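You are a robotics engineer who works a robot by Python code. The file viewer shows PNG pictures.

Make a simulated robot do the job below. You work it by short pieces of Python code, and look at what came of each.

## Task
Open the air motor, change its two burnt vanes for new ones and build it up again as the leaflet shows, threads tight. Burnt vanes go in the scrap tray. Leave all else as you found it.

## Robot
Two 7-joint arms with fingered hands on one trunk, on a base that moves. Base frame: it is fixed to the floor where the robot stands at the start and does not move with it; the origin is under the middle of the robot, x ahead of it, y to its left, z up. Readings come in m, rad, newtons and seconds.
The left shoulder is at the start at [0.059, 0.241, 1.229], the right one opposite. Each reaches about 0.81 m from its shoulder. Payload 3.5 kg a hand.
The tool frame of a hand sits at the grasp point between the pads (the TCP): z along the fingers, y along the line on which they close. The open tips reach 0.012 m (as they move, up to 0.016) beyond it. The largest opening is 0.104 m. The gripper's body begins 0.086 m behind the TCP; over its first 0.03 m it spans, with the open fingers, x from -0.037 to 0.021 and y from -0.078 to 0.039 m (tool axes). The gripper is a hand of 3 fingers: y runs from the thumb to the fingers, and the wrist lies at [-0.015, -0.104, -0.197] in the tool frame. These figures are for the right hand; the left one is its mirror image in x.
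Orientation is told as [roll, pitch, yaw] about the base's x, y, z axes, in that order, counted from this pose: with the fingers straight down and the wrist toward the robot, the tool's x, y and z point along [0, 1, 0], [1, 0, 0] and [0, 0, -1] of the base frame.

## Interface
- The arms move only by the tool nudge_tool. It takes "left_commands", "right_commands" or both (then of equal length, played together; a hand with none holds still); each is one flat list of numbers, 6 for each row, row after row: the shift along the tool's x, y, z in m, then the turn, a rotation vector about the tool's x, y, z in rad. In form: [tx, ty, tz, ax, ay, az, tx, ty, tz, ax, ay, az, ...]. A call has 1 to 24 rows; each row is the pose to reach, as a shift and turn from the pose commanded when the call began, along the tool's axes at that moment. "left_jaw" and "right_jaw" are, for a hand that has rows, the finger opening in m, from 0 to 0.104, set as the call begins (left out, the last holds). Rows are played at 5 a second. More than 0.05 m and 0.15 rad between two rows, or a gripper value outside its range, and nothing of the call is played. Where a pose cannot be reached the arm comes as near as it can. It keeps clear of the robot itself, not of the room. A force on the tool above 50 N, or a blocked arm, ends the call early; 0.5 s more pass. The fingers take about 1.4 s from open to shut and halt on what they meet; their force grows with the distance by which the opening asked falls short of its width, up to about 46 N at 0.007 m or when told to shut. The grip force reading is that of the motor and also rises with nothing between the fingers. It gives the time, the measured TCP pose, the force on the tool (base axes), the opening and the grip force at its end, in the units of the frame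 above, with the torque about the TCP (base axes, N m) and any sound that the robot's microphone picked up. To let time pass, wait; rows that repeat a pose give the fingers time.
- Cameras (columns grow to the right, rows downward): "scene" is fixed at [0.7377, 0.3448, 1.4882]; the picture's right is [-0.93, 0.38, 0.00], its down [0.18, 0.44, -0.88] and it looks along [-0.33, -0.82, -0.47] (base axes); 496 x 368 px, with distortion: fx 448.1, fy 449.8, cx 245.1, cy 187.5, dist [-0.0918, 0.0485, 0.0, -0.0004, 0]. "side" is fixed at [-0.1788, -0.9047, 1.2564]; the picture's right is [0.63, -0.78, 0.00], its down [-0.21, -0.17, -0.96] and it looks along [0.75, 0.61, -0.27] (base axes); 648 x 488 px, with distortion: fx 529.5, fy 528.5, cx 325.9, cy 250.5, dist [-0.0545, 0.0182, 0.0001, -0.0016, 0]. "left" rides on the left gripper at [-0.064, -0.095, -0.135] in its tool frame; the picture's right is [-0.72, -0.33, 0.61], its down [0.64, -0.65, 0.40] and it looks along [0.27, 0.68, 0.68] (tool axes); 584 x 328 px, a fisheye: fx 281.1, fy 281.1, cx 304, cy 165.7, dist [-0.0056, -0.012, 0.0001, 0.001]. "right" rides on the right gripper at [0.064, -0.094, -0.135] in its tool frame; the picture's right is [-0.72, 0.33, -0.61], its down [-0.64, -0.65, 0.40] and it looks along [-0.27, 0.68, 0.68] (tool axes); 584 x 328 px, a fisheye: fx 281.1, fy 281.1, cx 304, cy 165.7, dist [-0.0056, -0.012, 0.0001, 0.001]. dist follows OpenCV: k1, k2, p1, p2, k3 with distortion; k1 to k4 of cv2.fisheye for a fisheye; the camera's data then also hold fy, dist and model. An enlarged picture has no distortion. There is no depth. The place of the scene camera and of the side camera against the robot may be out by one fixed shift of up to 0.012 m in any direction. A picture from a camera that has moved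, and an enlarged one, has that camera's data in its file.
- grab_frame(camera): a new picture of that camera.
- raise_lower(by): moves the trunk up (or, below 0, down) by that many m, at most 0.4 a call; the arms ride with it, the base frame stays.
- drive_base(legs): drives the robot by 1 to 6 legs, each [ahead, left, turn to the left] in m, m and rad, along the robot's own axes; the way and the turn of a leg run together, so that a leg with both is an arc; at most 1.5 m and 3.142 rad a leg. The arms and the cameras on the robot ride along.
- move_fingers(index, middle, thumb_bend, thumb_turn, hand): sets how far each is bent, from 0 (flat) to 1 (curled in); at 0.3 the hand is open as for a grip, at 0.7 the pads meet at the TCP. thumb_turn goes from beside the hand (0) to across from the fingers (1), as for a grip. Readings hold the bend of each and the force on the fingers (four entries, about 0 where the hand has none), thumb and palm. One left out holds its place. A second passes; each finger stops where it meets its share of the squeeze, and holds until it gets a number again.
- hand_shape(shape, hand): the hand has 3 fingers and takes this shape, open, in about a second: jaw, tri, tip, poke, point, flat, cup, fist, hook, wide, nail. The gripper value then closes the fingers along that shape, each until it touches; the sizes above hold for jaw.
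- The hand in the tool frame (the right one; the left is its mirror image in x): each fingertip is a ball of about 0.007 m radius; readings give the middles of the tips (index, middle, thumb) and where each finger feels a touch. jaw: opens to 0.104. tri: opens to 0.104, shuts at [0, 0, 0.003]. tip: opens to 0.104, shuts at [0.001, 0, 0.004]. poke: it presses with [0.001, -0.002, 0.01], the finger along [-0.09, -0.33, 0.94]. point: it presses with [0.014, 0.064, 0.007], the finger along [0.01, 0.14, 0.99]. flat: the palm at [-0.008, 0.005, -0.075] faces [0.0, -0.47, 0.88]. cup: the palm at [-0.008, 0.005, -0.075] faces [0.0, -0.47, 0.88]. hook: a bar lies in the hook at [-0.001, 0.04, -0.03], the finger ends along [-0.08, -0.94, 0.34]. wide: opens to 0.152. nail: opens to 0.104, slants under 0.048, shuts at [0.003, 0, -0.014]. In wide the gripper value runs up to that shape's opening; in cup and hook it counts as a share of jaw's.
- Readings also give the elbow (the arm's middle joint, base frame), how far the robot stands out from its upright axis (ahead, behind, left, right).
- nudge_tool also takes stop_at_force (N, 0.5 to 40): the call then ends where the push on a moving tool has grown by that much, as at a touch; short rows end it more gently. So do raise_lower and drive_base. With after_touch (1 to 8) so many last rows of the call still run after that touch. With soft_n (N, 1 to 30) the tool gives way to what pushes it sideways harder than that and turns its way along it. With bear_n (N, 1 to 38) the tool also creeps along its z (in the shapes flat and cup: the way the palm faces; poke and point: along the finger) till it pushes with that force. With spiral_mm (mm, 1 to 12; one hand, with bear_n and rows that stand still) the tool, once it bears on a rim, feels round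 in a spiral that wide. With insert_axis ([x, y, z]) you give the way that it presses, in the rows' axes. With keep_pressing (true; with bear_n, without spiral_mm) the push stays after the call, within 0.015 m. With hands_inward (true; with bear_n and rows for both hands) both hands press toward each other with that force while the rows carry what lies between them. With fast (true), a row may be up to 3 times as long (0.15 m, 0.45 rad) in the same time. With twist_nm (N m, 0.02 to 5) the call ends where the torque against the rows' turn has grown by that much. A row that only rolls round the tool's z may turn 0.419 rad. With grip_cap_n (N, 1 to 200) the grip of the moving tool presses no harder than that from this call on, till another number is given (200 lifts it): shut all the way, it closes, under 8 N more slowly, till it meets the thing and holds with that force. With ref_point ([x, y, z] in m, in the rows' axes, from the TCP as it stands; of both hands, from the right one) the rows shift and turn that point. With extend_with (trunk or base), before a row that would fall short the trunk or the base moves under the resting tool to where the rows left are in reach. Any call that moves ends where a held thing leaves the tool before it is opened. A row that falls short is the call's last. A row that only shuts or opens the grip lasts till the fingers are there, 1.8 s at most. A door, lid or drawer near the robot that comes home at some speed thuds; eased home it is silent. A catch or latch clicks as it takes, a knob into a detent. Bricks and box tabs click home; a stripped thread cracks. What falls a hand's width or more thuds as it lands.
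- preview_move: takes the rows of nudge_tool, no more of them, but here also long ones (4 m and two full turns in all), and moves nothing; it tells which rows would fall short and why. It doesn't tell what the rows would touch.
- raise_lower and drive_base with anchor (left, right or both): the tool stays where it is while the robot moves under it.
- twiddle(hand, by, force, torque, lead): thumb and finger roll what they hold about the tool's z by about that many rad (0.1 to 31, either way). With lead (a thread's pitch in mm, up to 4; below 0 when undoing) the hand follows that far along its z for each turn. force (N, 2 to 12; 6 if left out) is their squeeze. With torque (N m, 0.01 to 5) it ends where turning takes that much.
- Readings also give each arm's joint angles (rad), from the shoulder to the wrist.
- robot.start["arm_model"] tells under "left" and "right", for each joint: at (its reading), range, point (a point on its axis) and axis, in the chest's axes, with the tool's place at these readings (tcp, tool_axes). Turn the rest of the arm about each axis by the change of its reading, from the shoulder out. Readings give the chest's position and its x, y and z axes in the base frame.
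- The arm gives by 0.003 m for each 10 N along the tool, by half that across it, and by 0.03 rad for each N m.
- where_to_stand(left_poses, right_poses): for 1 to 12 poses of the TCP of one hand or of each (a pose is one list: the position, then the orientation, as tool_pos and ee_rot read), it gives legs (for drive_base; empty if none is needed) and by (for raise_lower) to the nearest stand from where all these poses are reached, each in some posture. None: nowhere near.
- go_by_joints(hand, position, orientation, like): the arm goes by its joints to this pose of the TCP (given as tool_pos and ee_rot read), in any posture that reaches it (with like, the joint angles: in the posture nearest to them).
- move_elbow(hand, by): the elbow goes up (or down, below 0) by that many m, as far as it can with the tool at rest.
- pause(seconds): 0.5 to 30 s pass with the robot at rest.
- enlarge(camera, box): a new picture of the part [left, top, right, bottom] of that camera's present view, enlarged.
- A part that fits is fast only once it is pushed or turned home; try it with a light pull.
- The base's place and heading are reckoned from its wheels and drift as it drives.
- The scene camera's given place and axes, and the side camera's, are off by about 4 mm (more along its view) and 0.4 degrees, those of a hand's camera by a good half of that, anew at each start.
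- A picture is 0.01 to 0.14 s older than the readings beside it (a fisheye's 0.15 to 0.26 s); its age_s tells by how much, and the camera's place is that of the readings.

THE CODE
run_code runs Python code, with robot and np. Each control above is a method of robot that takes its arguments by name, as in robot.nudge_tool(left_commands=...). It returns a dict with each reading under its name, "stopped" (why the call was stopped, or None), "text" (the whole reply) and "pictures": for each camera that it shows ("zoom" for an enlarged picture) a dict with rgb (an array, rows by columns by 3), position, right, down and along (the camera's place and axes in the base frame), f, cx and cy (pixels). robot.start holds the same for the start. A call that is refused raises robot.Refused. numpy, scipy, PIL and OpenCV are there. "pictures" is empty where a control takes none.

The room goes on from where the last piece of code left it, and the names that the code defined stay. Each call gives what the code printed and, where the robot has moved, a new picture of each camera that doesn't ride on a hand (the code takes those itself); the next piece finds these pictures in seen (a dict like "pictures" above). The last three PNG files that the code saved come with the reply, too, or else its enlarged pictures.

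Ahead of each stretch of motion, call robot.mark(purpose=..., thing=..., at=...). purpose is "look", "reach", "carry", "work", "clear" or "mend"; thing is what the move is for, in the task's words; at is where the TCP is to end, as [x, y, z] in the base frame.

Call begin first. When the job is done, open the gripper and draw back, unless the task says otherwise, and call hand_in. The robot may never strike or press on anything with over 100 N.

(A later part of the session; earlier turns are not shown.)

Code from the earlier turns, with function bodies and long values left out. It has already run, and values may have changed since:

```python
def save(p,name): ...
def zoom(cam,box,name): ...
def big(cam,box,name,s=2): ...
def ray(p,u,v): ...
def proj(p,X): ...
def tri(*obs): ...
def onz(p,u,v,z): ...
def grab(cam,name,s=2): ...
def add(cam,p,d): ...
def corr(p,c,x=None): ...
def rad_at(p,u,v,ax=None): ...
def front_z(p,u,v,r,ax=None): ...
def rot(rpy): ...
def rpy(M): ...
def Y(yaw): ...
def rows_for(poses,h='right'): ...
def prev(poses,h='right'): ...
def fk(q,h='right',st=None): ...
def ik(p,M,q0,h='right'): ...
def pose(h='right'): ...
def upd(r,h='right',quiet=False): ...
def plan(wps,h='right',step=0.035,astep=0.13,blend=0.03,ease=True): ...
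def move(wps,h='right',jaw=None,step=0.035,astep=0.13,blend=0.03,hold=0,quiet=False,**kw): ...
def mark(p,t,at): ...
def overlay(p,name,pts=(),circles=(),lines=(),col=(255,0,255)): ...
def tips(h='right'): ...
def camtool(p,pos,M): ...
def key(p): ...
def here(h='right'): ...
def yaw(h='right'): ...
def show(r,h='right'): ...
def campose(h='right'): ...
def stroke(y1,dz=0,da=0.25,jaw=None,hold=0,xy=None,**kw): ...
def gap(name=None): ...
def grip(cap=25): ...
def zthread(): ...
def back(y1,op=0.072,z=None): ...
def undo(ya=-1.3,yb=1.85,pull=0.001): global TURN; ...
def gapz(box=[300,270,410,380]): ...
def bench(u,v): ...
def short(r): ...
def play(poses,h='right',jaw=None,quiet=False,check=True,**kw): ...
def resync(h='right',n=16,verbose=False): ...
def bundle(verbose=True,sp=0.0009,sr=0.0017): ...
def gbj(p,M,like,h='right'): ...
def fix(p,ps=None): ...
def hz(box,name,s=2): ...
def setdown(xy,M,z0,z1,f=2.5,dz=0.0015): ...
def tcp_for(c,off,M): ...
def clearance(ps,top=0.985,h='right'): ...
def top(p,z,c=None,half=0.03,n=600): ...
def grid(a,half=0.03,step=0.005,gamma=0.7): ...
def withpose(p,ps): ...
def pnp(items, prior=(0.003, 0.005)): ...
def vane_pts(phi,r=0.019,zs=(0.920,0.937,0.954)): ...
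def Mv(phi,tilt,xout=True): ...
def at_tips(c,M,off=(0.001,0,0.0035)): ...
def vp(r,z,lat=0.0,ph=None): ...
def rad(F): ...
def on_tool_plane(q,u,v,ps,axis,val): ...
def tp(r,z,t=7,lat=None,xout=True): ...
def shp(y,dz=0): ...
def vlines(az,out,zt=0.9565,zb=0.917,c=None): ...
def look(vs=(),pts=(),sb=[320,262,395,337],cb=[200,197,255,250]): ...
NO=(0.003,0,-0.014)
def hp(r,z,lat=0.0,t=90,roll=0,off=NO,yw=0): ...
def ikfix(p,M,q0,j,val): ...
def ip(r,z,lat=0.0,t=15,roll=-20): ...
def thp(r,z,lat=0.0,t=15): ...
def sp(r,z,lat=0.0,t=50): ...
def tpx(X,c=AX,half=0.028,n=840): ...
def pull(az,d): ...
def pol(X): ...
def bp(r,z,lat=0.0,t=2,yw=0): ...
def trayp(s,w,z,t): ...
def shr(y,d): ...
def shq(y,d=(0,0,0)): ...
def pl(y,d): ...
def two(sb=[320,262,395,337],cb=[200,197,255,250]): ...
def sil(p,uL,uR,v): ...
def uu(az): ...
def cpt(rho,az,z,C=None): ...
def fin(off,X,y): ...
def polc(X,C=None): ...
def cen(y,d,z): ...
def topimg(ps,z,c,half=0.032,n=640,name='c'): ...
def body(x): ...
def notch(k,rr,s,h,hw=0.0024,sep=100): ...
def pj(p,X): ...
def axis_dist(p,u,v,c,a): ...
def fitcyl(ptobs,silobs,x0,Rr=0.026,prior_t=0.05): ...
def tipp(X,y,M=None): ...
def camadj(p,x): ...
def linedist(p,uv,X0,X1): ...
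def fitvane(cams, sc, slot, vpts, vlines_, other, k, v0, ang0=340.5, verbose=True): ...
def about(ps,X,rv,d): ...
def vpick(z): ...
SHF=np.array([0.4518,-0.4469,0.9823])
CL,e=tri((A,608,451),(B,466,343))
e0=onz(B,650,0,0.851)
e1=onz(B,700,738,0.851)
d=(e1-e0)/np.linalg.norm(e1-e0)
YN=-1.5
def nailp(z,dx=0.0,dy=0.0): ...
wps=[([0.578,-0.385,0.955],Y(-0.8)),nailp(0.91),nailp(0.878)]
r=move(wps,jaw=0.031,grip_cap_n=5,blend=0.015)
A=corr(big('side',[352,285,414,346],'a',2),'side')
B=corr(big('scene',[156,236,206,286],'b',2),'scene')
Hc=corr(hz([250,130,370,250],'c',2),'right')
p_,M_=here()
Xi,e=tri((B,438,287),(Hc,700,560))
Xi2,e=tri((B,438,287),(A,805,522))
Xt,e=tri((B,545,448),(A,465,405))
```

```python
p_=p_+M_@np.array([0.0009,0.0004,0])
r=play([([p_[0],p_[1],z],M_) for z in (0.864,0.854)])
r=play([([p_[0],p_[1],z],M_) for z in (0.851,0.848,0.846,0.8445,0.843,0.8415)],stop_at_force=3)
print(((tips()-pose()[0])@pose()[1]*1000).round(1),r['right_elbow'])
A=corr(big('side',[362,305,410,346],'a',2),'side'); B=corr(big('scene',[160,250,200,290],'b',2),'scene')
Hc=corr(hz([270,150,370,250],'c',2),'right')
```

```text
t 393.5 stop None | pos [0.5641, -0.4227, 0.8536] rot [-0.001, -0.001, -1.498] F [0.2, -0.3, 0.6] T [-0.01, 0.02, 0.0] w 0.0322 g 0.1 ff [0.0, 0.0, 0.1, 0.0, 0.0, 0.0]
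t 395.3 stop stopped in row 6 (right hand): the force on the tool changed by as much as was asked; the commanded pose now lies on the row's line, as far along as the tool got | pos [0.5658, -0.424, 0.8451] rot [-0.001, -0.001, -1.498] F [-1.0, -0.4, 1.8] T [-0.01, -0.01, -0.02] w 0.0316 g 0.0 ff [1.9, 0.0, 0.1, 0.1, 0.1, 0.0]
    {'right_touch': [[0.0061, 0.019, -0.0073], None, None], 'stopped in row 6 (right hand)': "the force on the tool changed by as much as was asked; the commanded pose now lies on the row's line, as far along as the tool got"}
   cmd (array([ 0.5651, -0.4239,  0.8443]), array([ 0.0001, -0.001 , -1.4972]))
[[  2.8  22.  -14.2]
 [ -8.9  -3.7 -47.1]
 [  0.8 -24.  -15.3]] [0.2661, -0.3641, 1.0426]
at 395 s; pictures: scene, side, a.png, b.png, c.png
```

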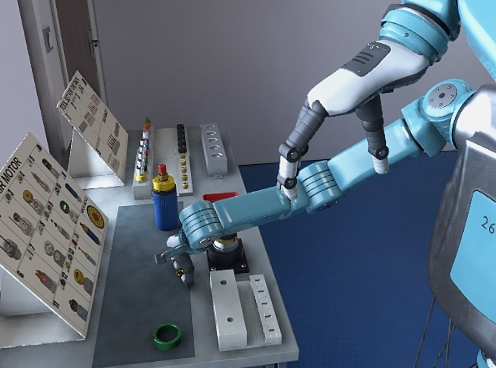

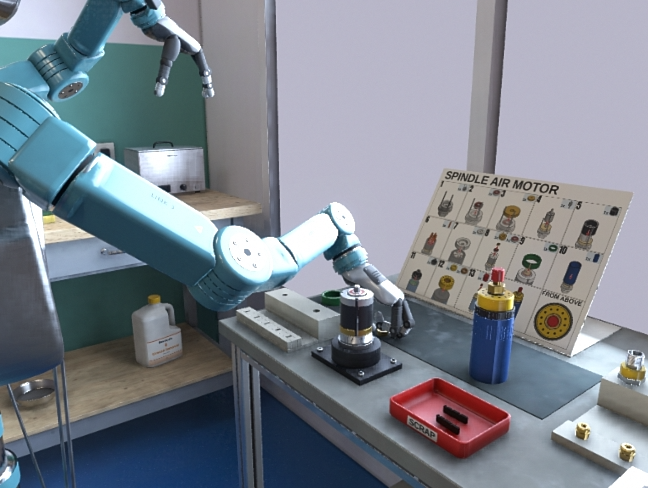

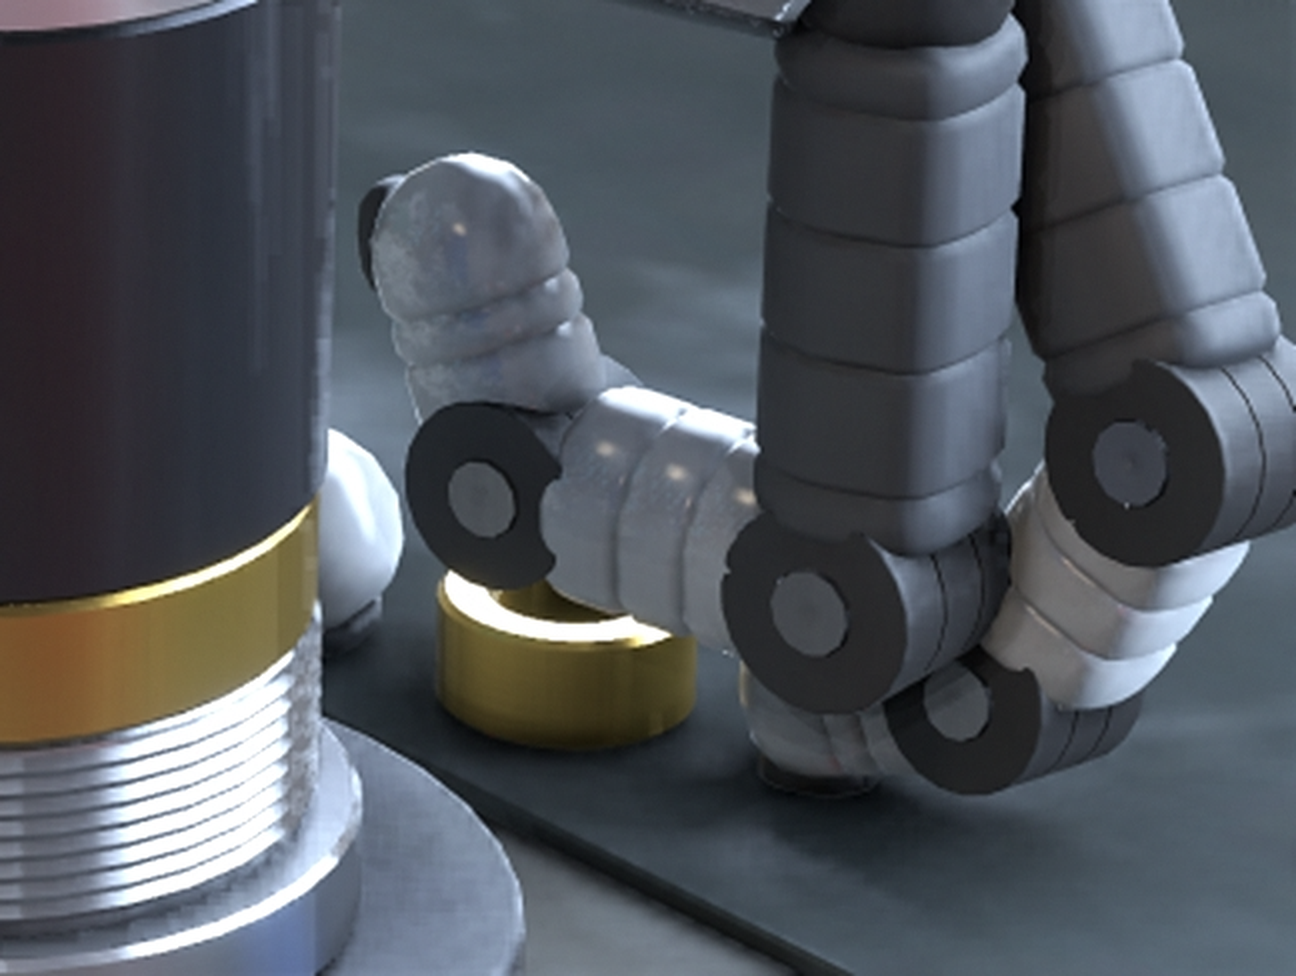

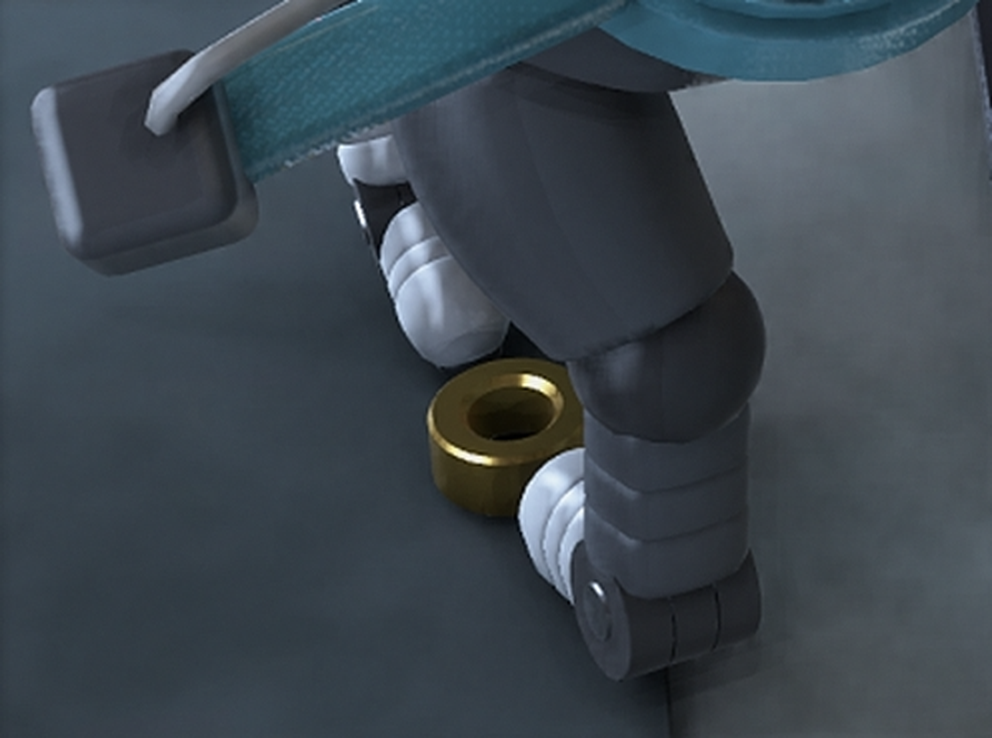

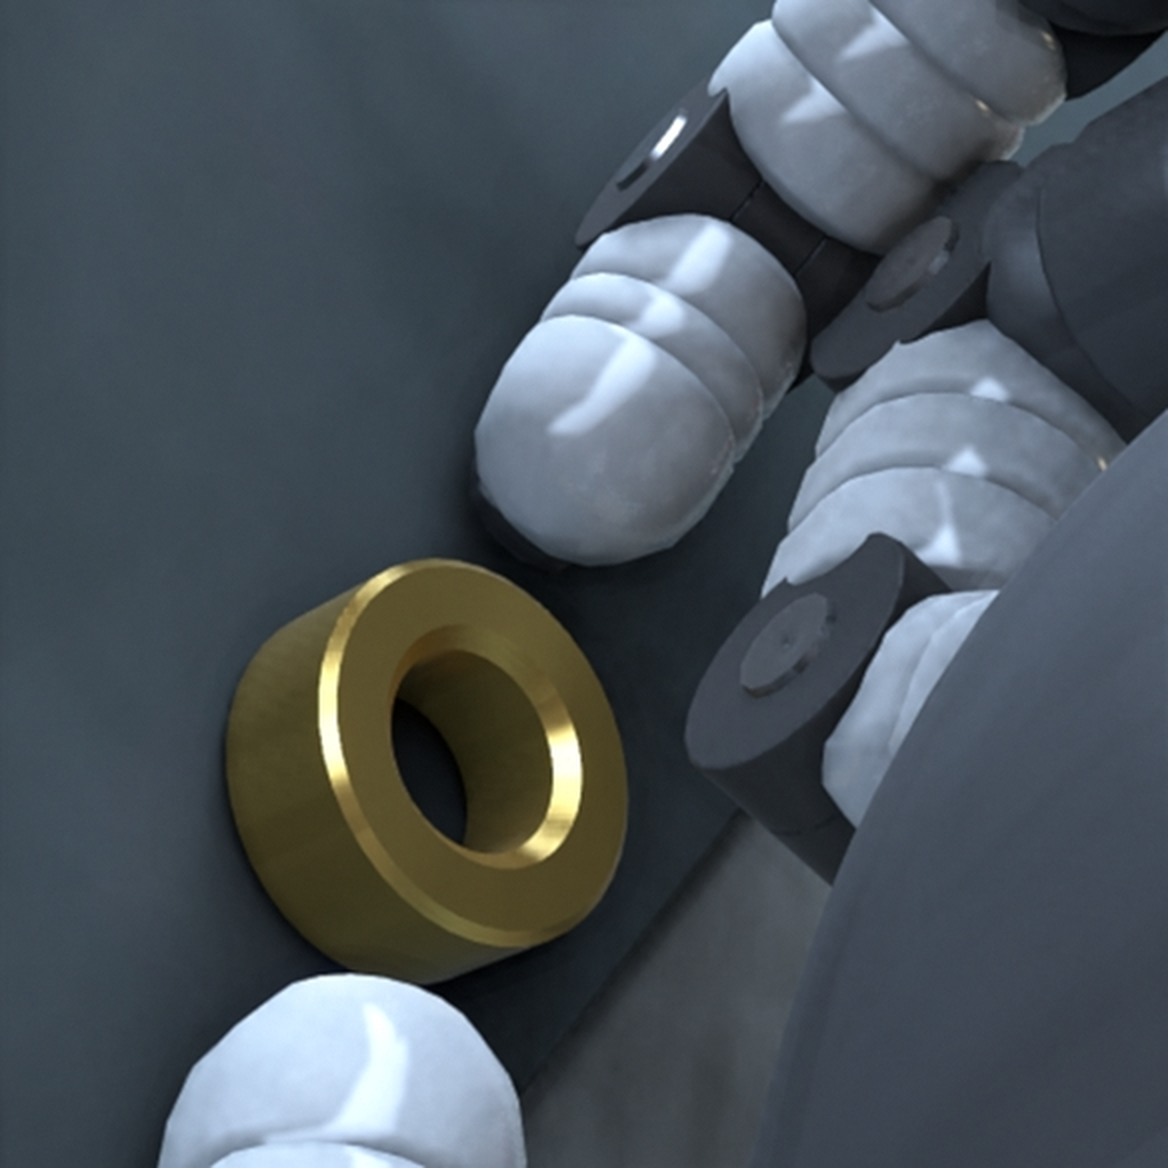

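```python
p_,M_=here()
for nm,uv,zz in (('collar',(481,746),-0.0160),('index',(603,445),-0.0142),('thumb',(340,1150),-0.0153)):
    X=onz(Hc,uv[0],uv[1],p_[2]-zz); print(nm,((X-p_)@M_*1000).round(1))
Xc=(onz(Hc,481,746,p_[2]+0.016)-p_)@M_
piv=p_+M_@np.array([0.002,0.019,-0.007])
# thumb (tool -y) down = rotation about tool x that sends -y toward +z(tool): negative angle
g=about((p_,M_),piv,-np.radians(1.4)*M_[:,0],M_@np.array([np.clip(Xc[0]-0.0022,-0.001,0.001),0,0]))
print('thumb dz',(g[0]+g[1]@np.array([0,-0.024,-0.015]))[2]-(p_+M_@np.array([0,-0.024,-0.015]))[2])
r=play([g]*4,jaw=0,grip_cap_n=5,bear_n=3)
resync()
print(((tips()-pose()[0])@pose()[1]*1000).round(1))
A=corr(big('side',[362,305,410,346],'a',2),'side'); B=corr(big('scene',[160,250,200,290],'b',2),'scene')
Hc=corr(hz([270,150,370,250],'c',2),'right')
```

```text
collar [  2.1   0.6 -16. ]
index [  1.   24.  -14.2]
thumb [  0.8 -22.1 -15.3]
thumb dz -0.0010531569945491093
t 396.6 stop None | pos [0.5657, -0.4239, 0.8448] rot [0.0, -0.022, -1.497] F [0.06, -0.41, 2.5] T [-0.03, -0.01, -0.04] w 0.0164 g 5.0 ff [4.7, 0.0, 0.1, 0.1, 3.3, 0.0]
    {'right_touch': [[0.0053, 0.0097, -0.0115], None, [0.0015, -0.0118, -0.0149]]}
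   cmd (array([ 0.5654, -0.4235,  0.8433]), array([ 0.0011, -0.0234, -1.4984]))
[[  3.5  14.  -13.8]
 [ -9.   -3.2 -50.5]
 [  1.9 -16.9 -15.3]]
at 397 s; pictures: scene, side, a.png, b.png, c.png
```

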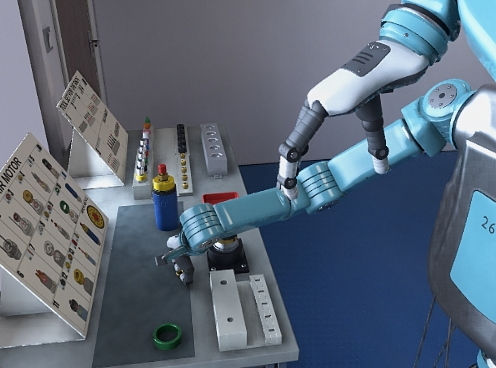

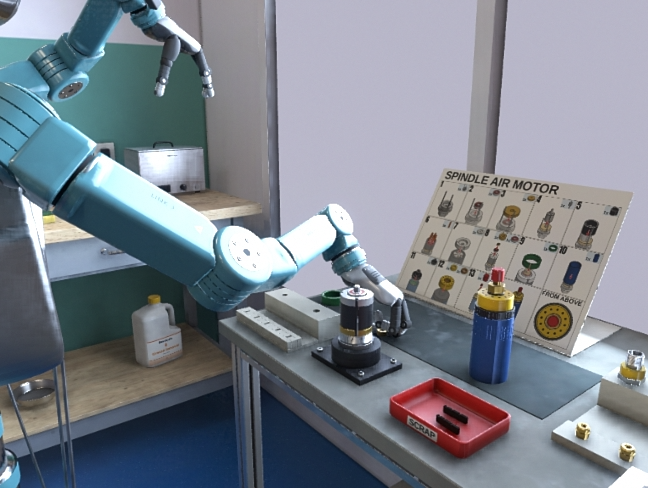

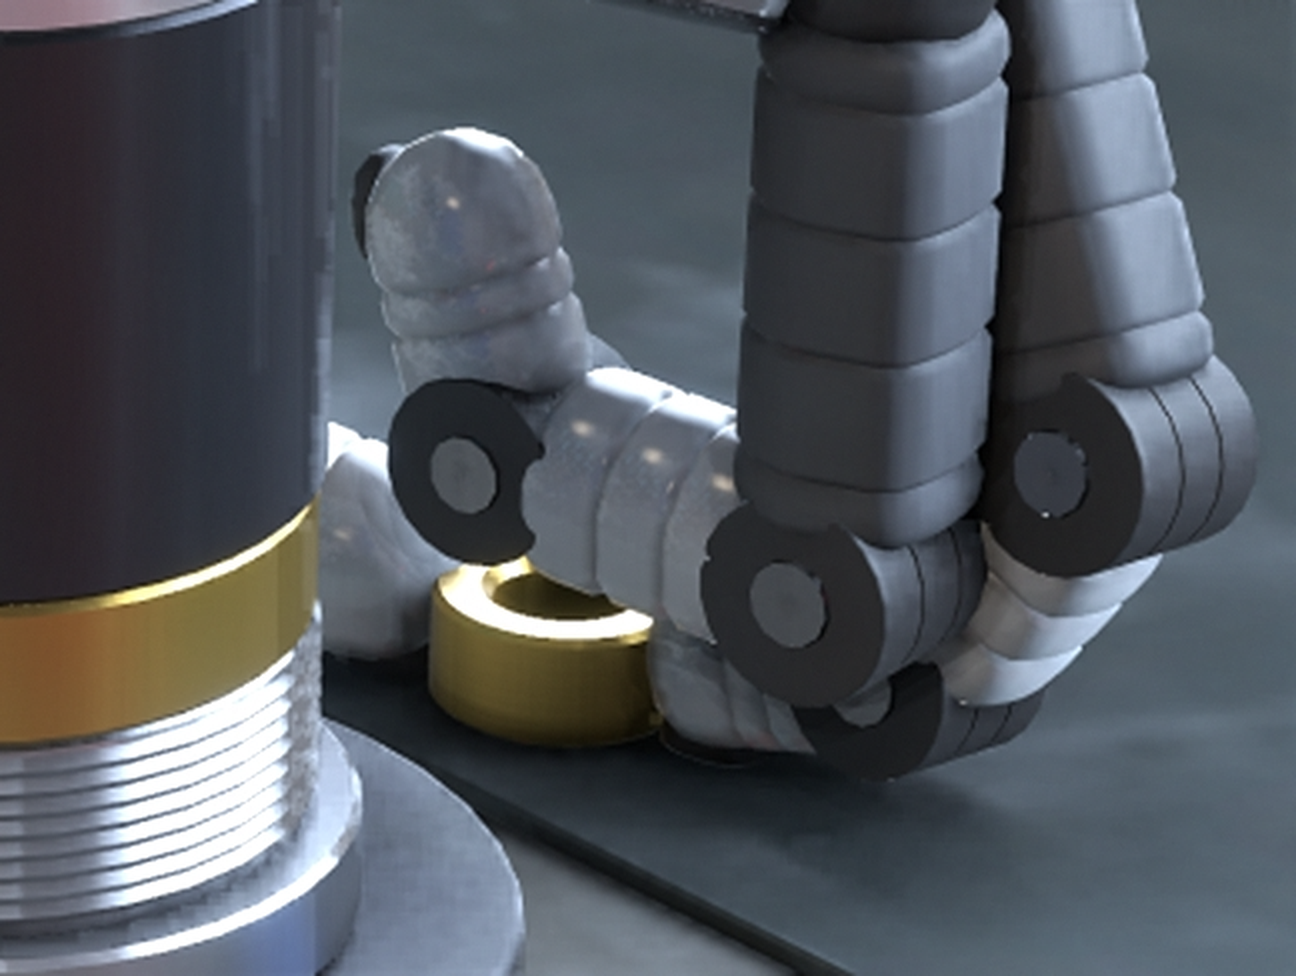

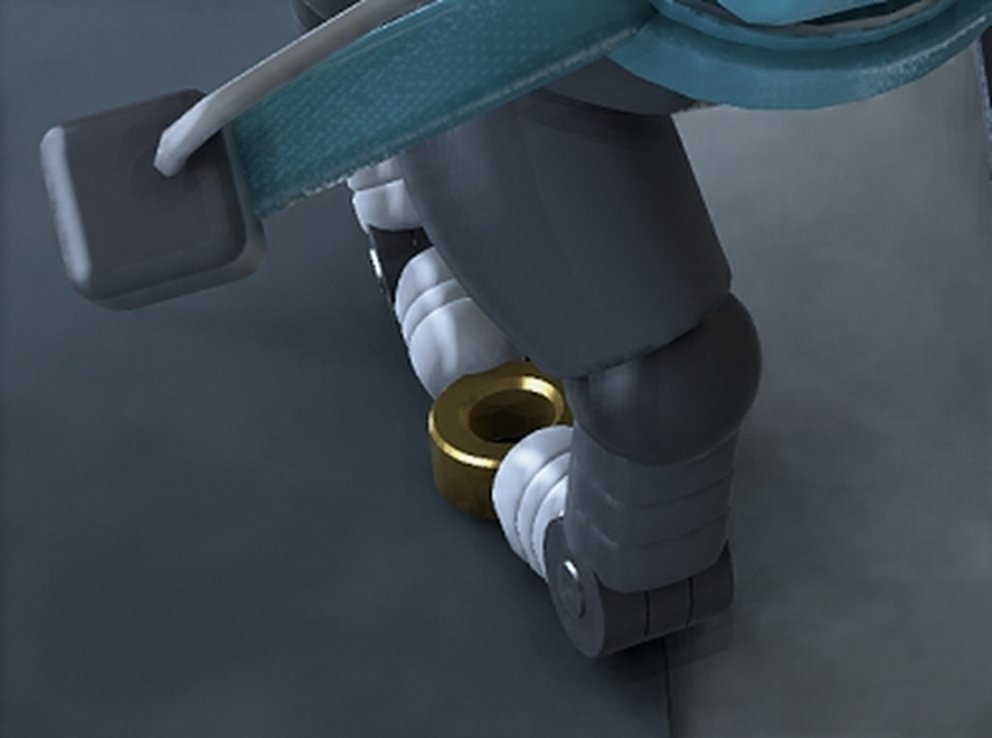

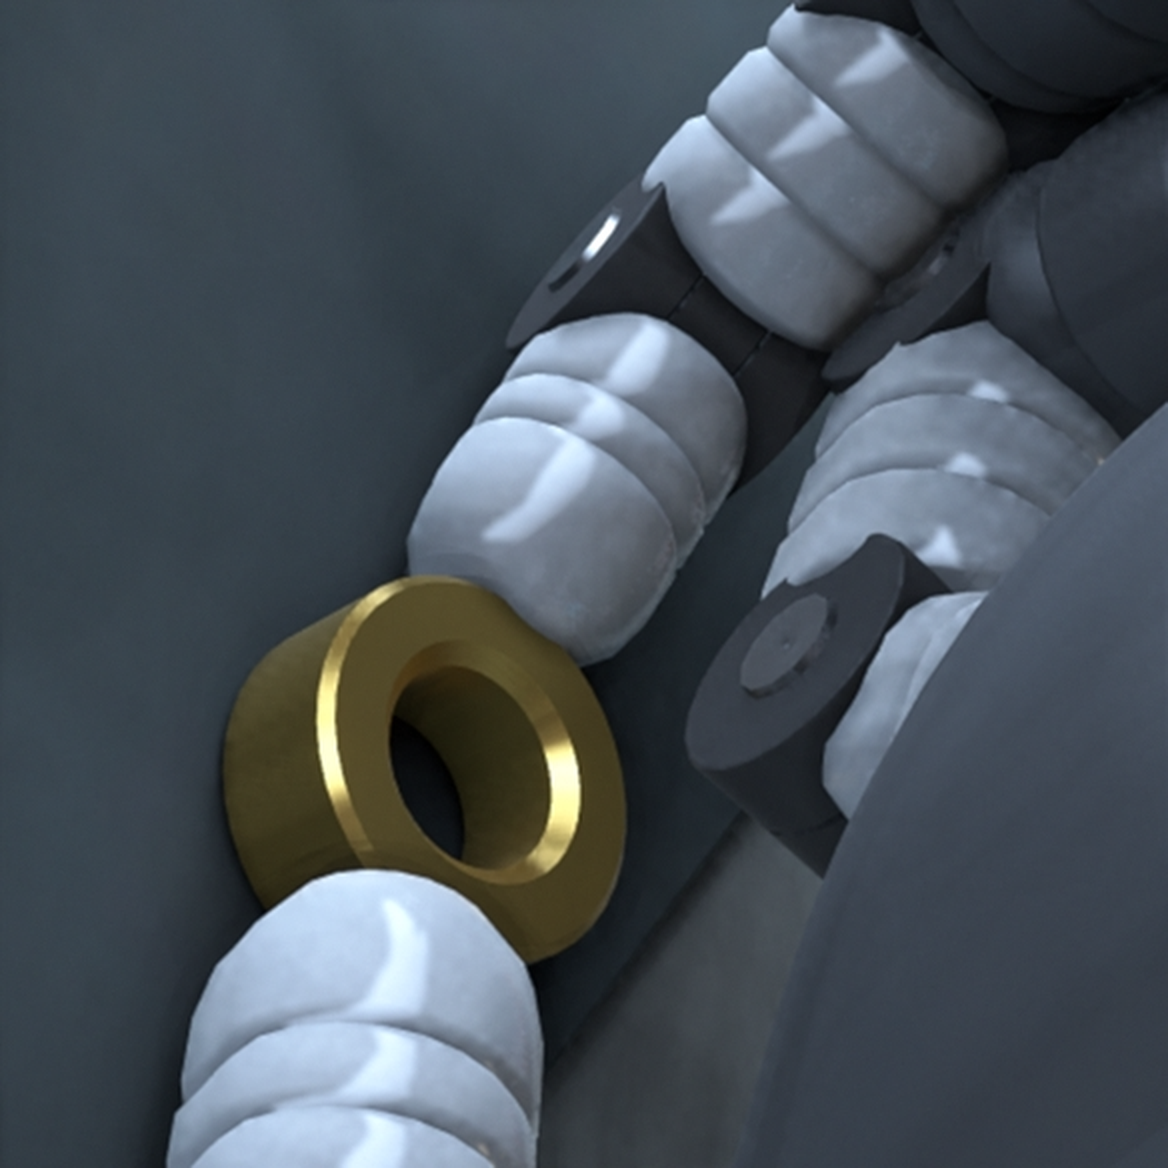

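```python
p_,M_=here()
r=play([(p_+[0,0,dz],M_) for dz in (0.004,0.009,0.014)])
print(((tips()-pose()[0])@pose()[1]*1000).round(1))
A=corr(big('side',[362,298,410,339],'a',2),'side'); B=corr(big('scene',[160,245,200,285],'b',2),'scene')
Hc=corr(hz([270,150,370,250],'c',2),'right')
```

```text
t 397.5 stop None | pos [0.5657, -0.4238, 0.8587] rot [0.0, -0.023, -1.497] F [1.3, -0.2, -0.2] T [0.02, 0.02, -0.01] w 0.014 g 5.3 ff [4.8, 0.0, 0.1, 0.0, 4.9, 0.0]
    {'right_touch': [[0.0041, 0.0089, -0.0131], None, [0.003, -0.0094, -0.0141]]}
[[  3.   14.8 -13.3]
 [ -9.3  -3.7 -56.6]
 [  3.1 -15.7 -14.8]]
at 398 s; pictures: scene, side, a.png, b.png, c.png
```

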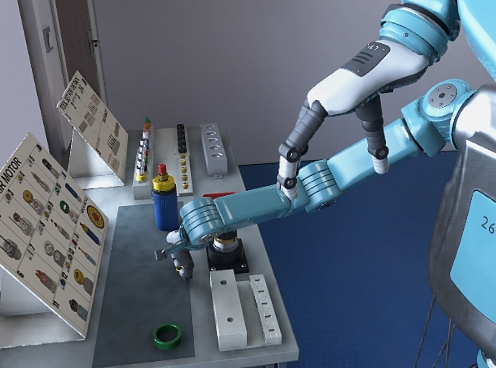

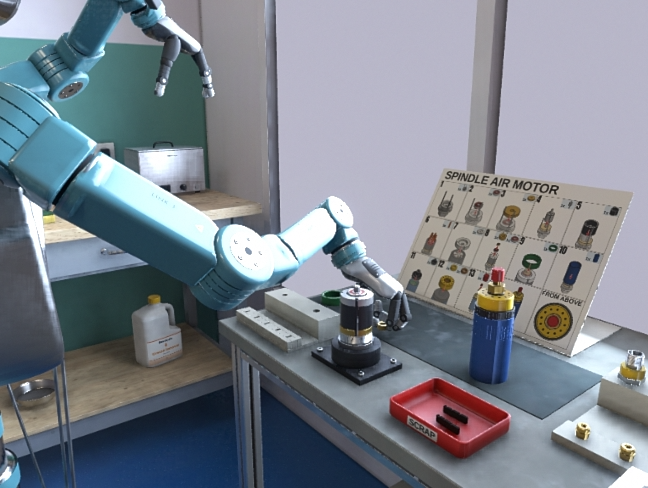

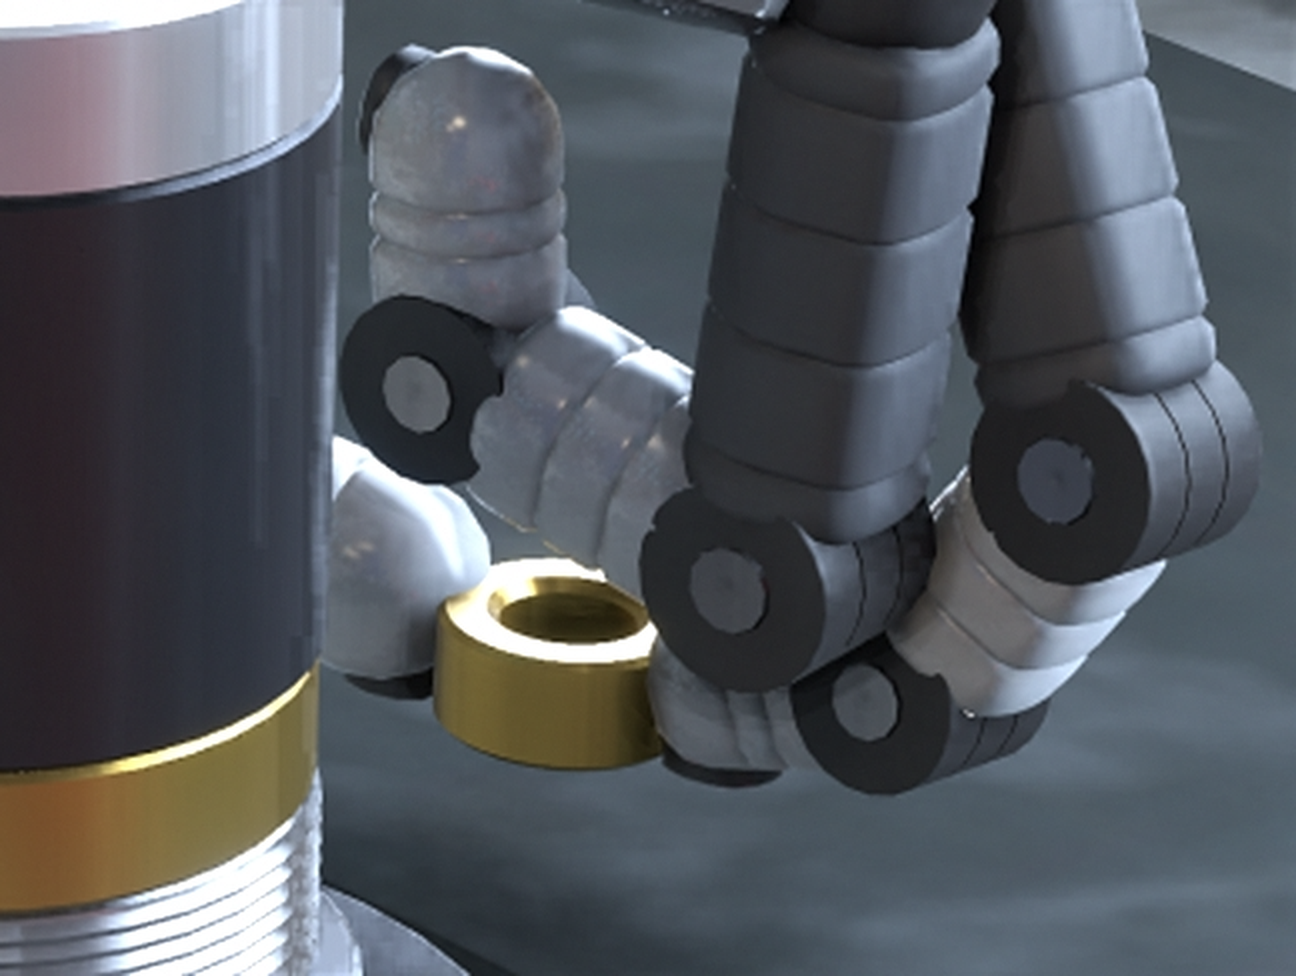

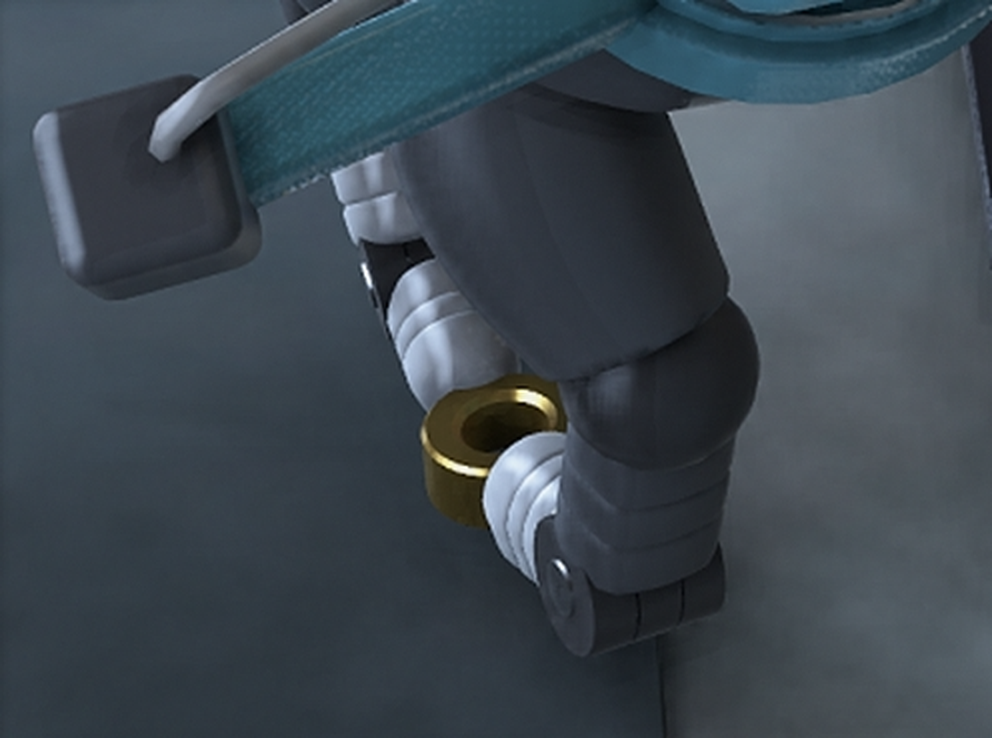

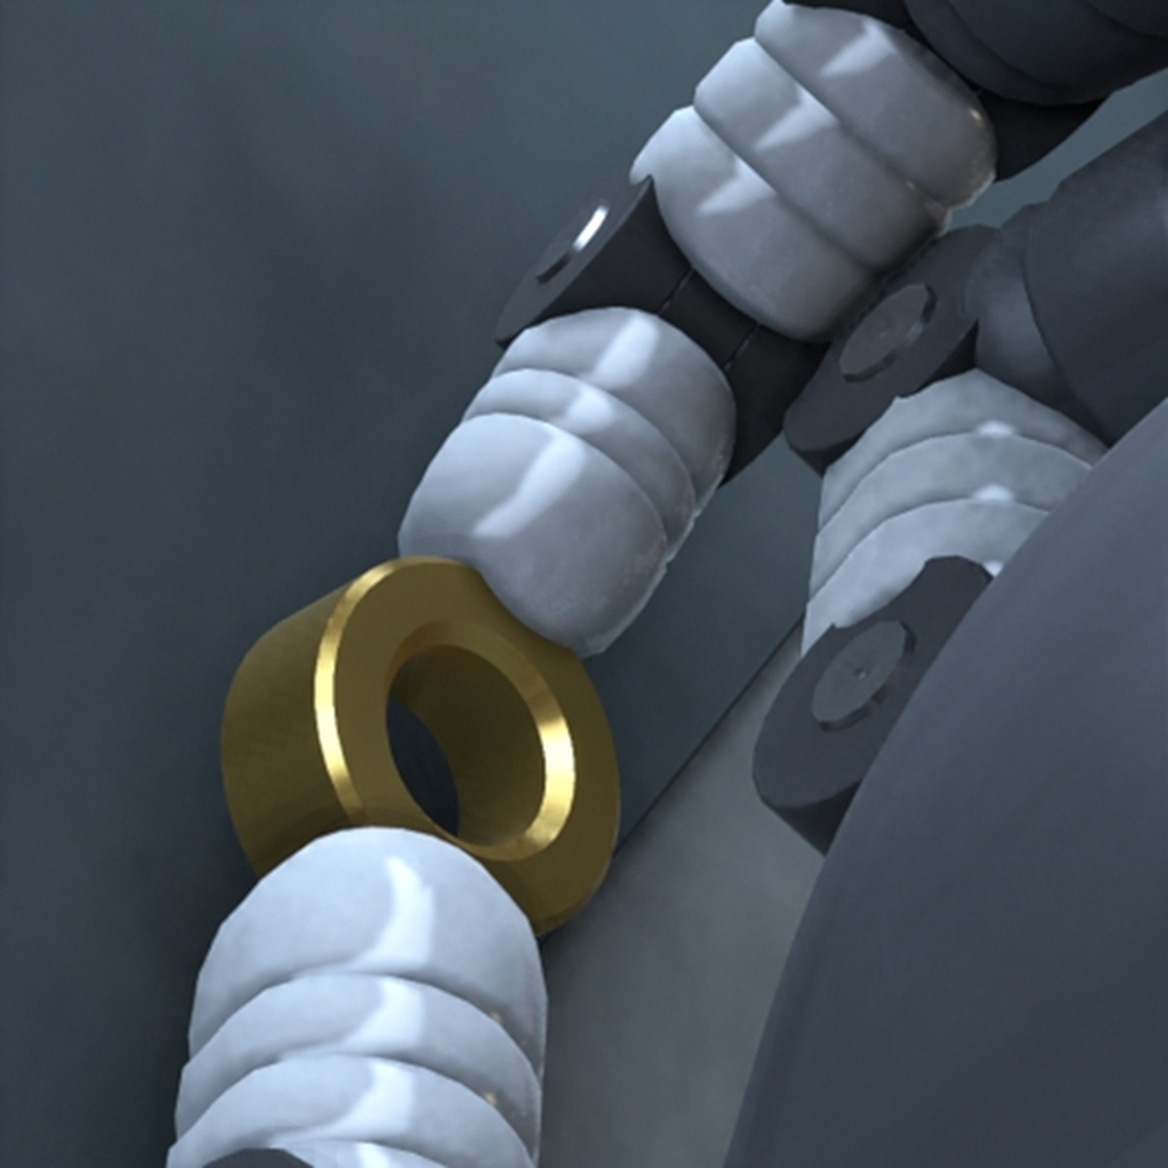

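```python
mark('carry','brass collar',[0.4518,-0.4469,0.966])
p_,M_=here()
def Mc(y): return rot([0,-0.02,y])
r=move([(p_+[0,0,0.022],M_),(p_+[-0.002,-0.001,0.05],Mc(-1.4))],step=0.02)
print(((tips()-pose()[0])@pose()[1]*1000).round(1))
Hc=corr(hz([270,150,370,250],'c',2),'right')
```

```text
t 398.7 stop None | pos [0.5627, -0.4259, 0.9091] rot [0.0, -0.02, -1.397] F [-0.5, 0.4, 0.1] T [0.01, -0.02, 0.01] w 0.0139 g 4.9 ff [5.0, 0.1, 0.0, 0.0, 4.8, 0.0]
    {'right_touch': [[0.0039, 0.009, -0.0125], None, [0.0025, -0.0095, -0.0153]]}
[[  3.   14.8 -13.3]
 [ -9.3  -3.7 -56.6]
 [  3.1 -15.7 -14.8]]
at 399 s; pictures: scene, side, c.png
```

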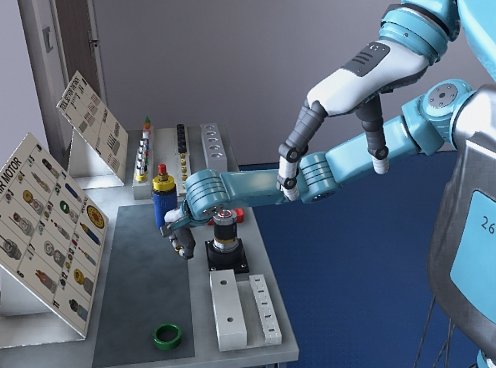

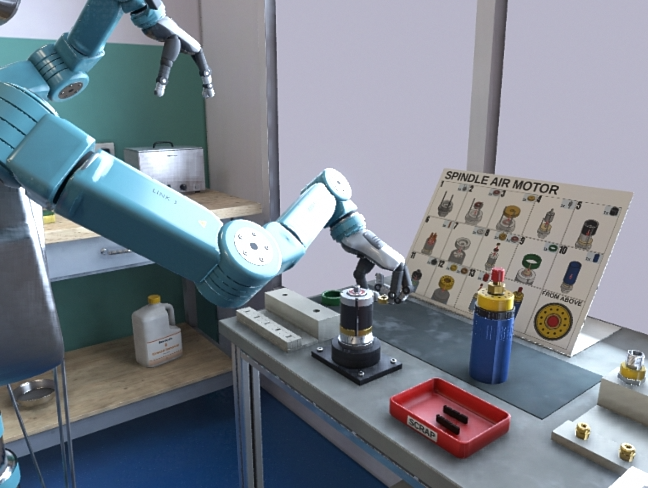

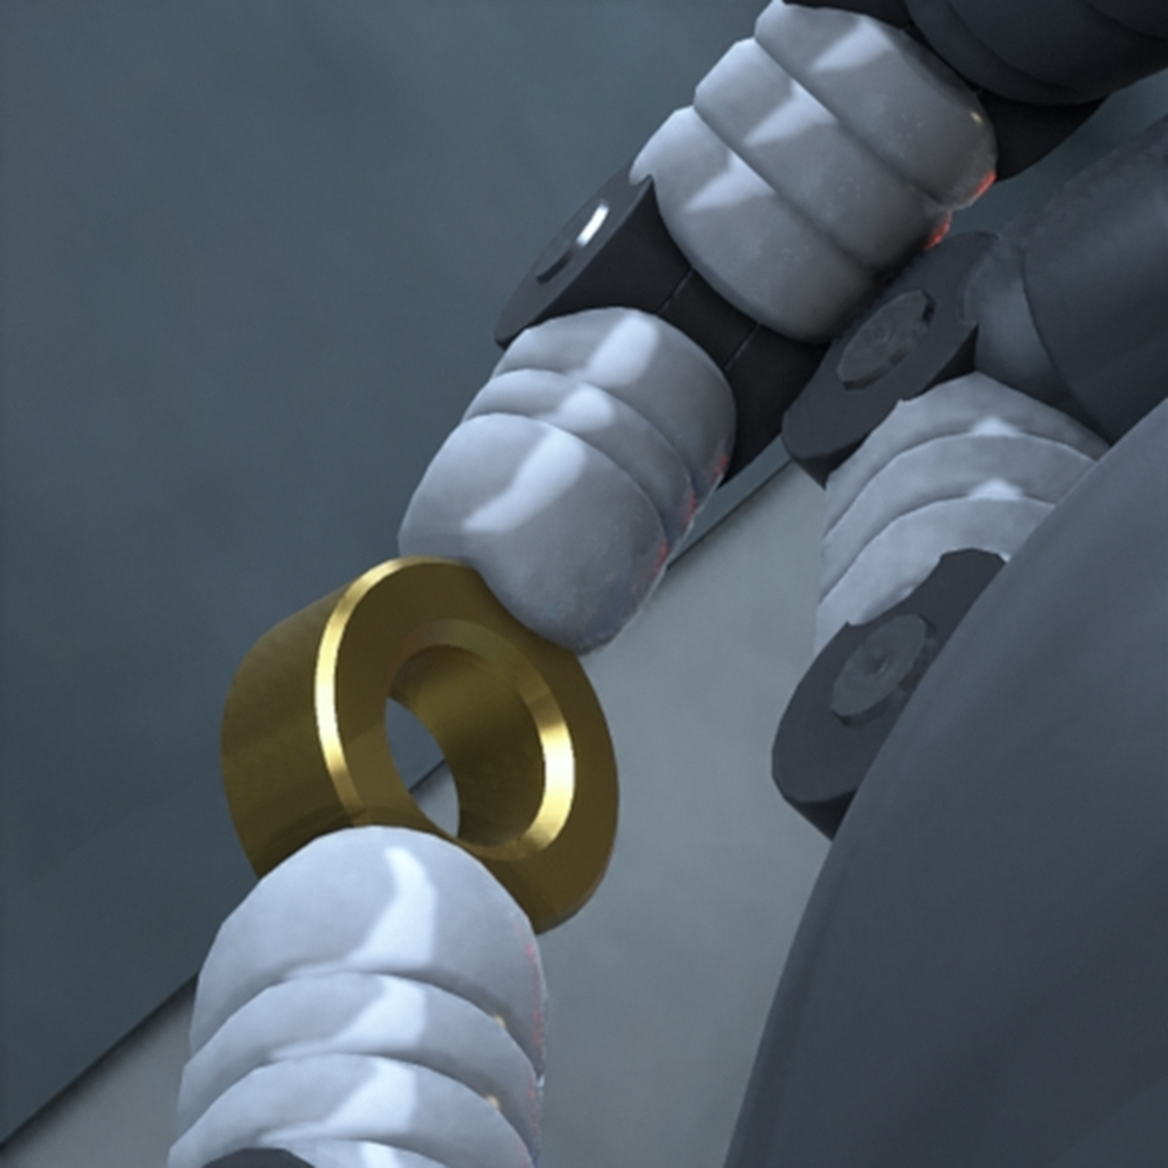

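```python
YK=-0.6; COFF=np.array([0.0030,-0.0003,-0.0065])
def colp(zb,y=YK,d=(0,0)):
    M=Mc(y); return (np.array([SHF[0]+d[0],SHF[1]+d[1],zb])-M@COFF,M)
wps=[([0.548,-0.428,0.965],Mc(-1.15)),([0.515,-0.435,0.992],Mc(-0.85)),colp(0.998),colp(0.9865)]
r=move(wps,blend=0.01,step=0.025,astep=0.1)
print(((tips()-pose()[0])@pose()[1]*1000).round(1))
A=corr(big('side',[337,266,379,306],'a',2),'side'); B=corr(big('scene',[208,192,242,226],'b',2),'scene')
Hc=corr(hz([270,150,370,250],'c',2),'right')
```

```text
t 401.1 stop None | pos [0.4499, -0.4503, 0.9796] rot [-0.001, -0.019, -0.596] F [-0.4, -0.7, 0.2] T [-0.03, -0.02, 0.03] w 0.0143 g 5.0 ff [5.7, 0.0, 0.0, 0.0, 5.7, 0.1]
    {'right_touch': [[0.0042, 0.0089, -0.0133], None, [0.0016, -0.0103, -0.0144]]}
[[  3.6  13.9 -14.2]
 [ -9.3  -3.7 -56.6]
 [  3.1 -15.7 -14.8]]
at 401 s; pictures: scene, side, a.png, b.png, c.png
```

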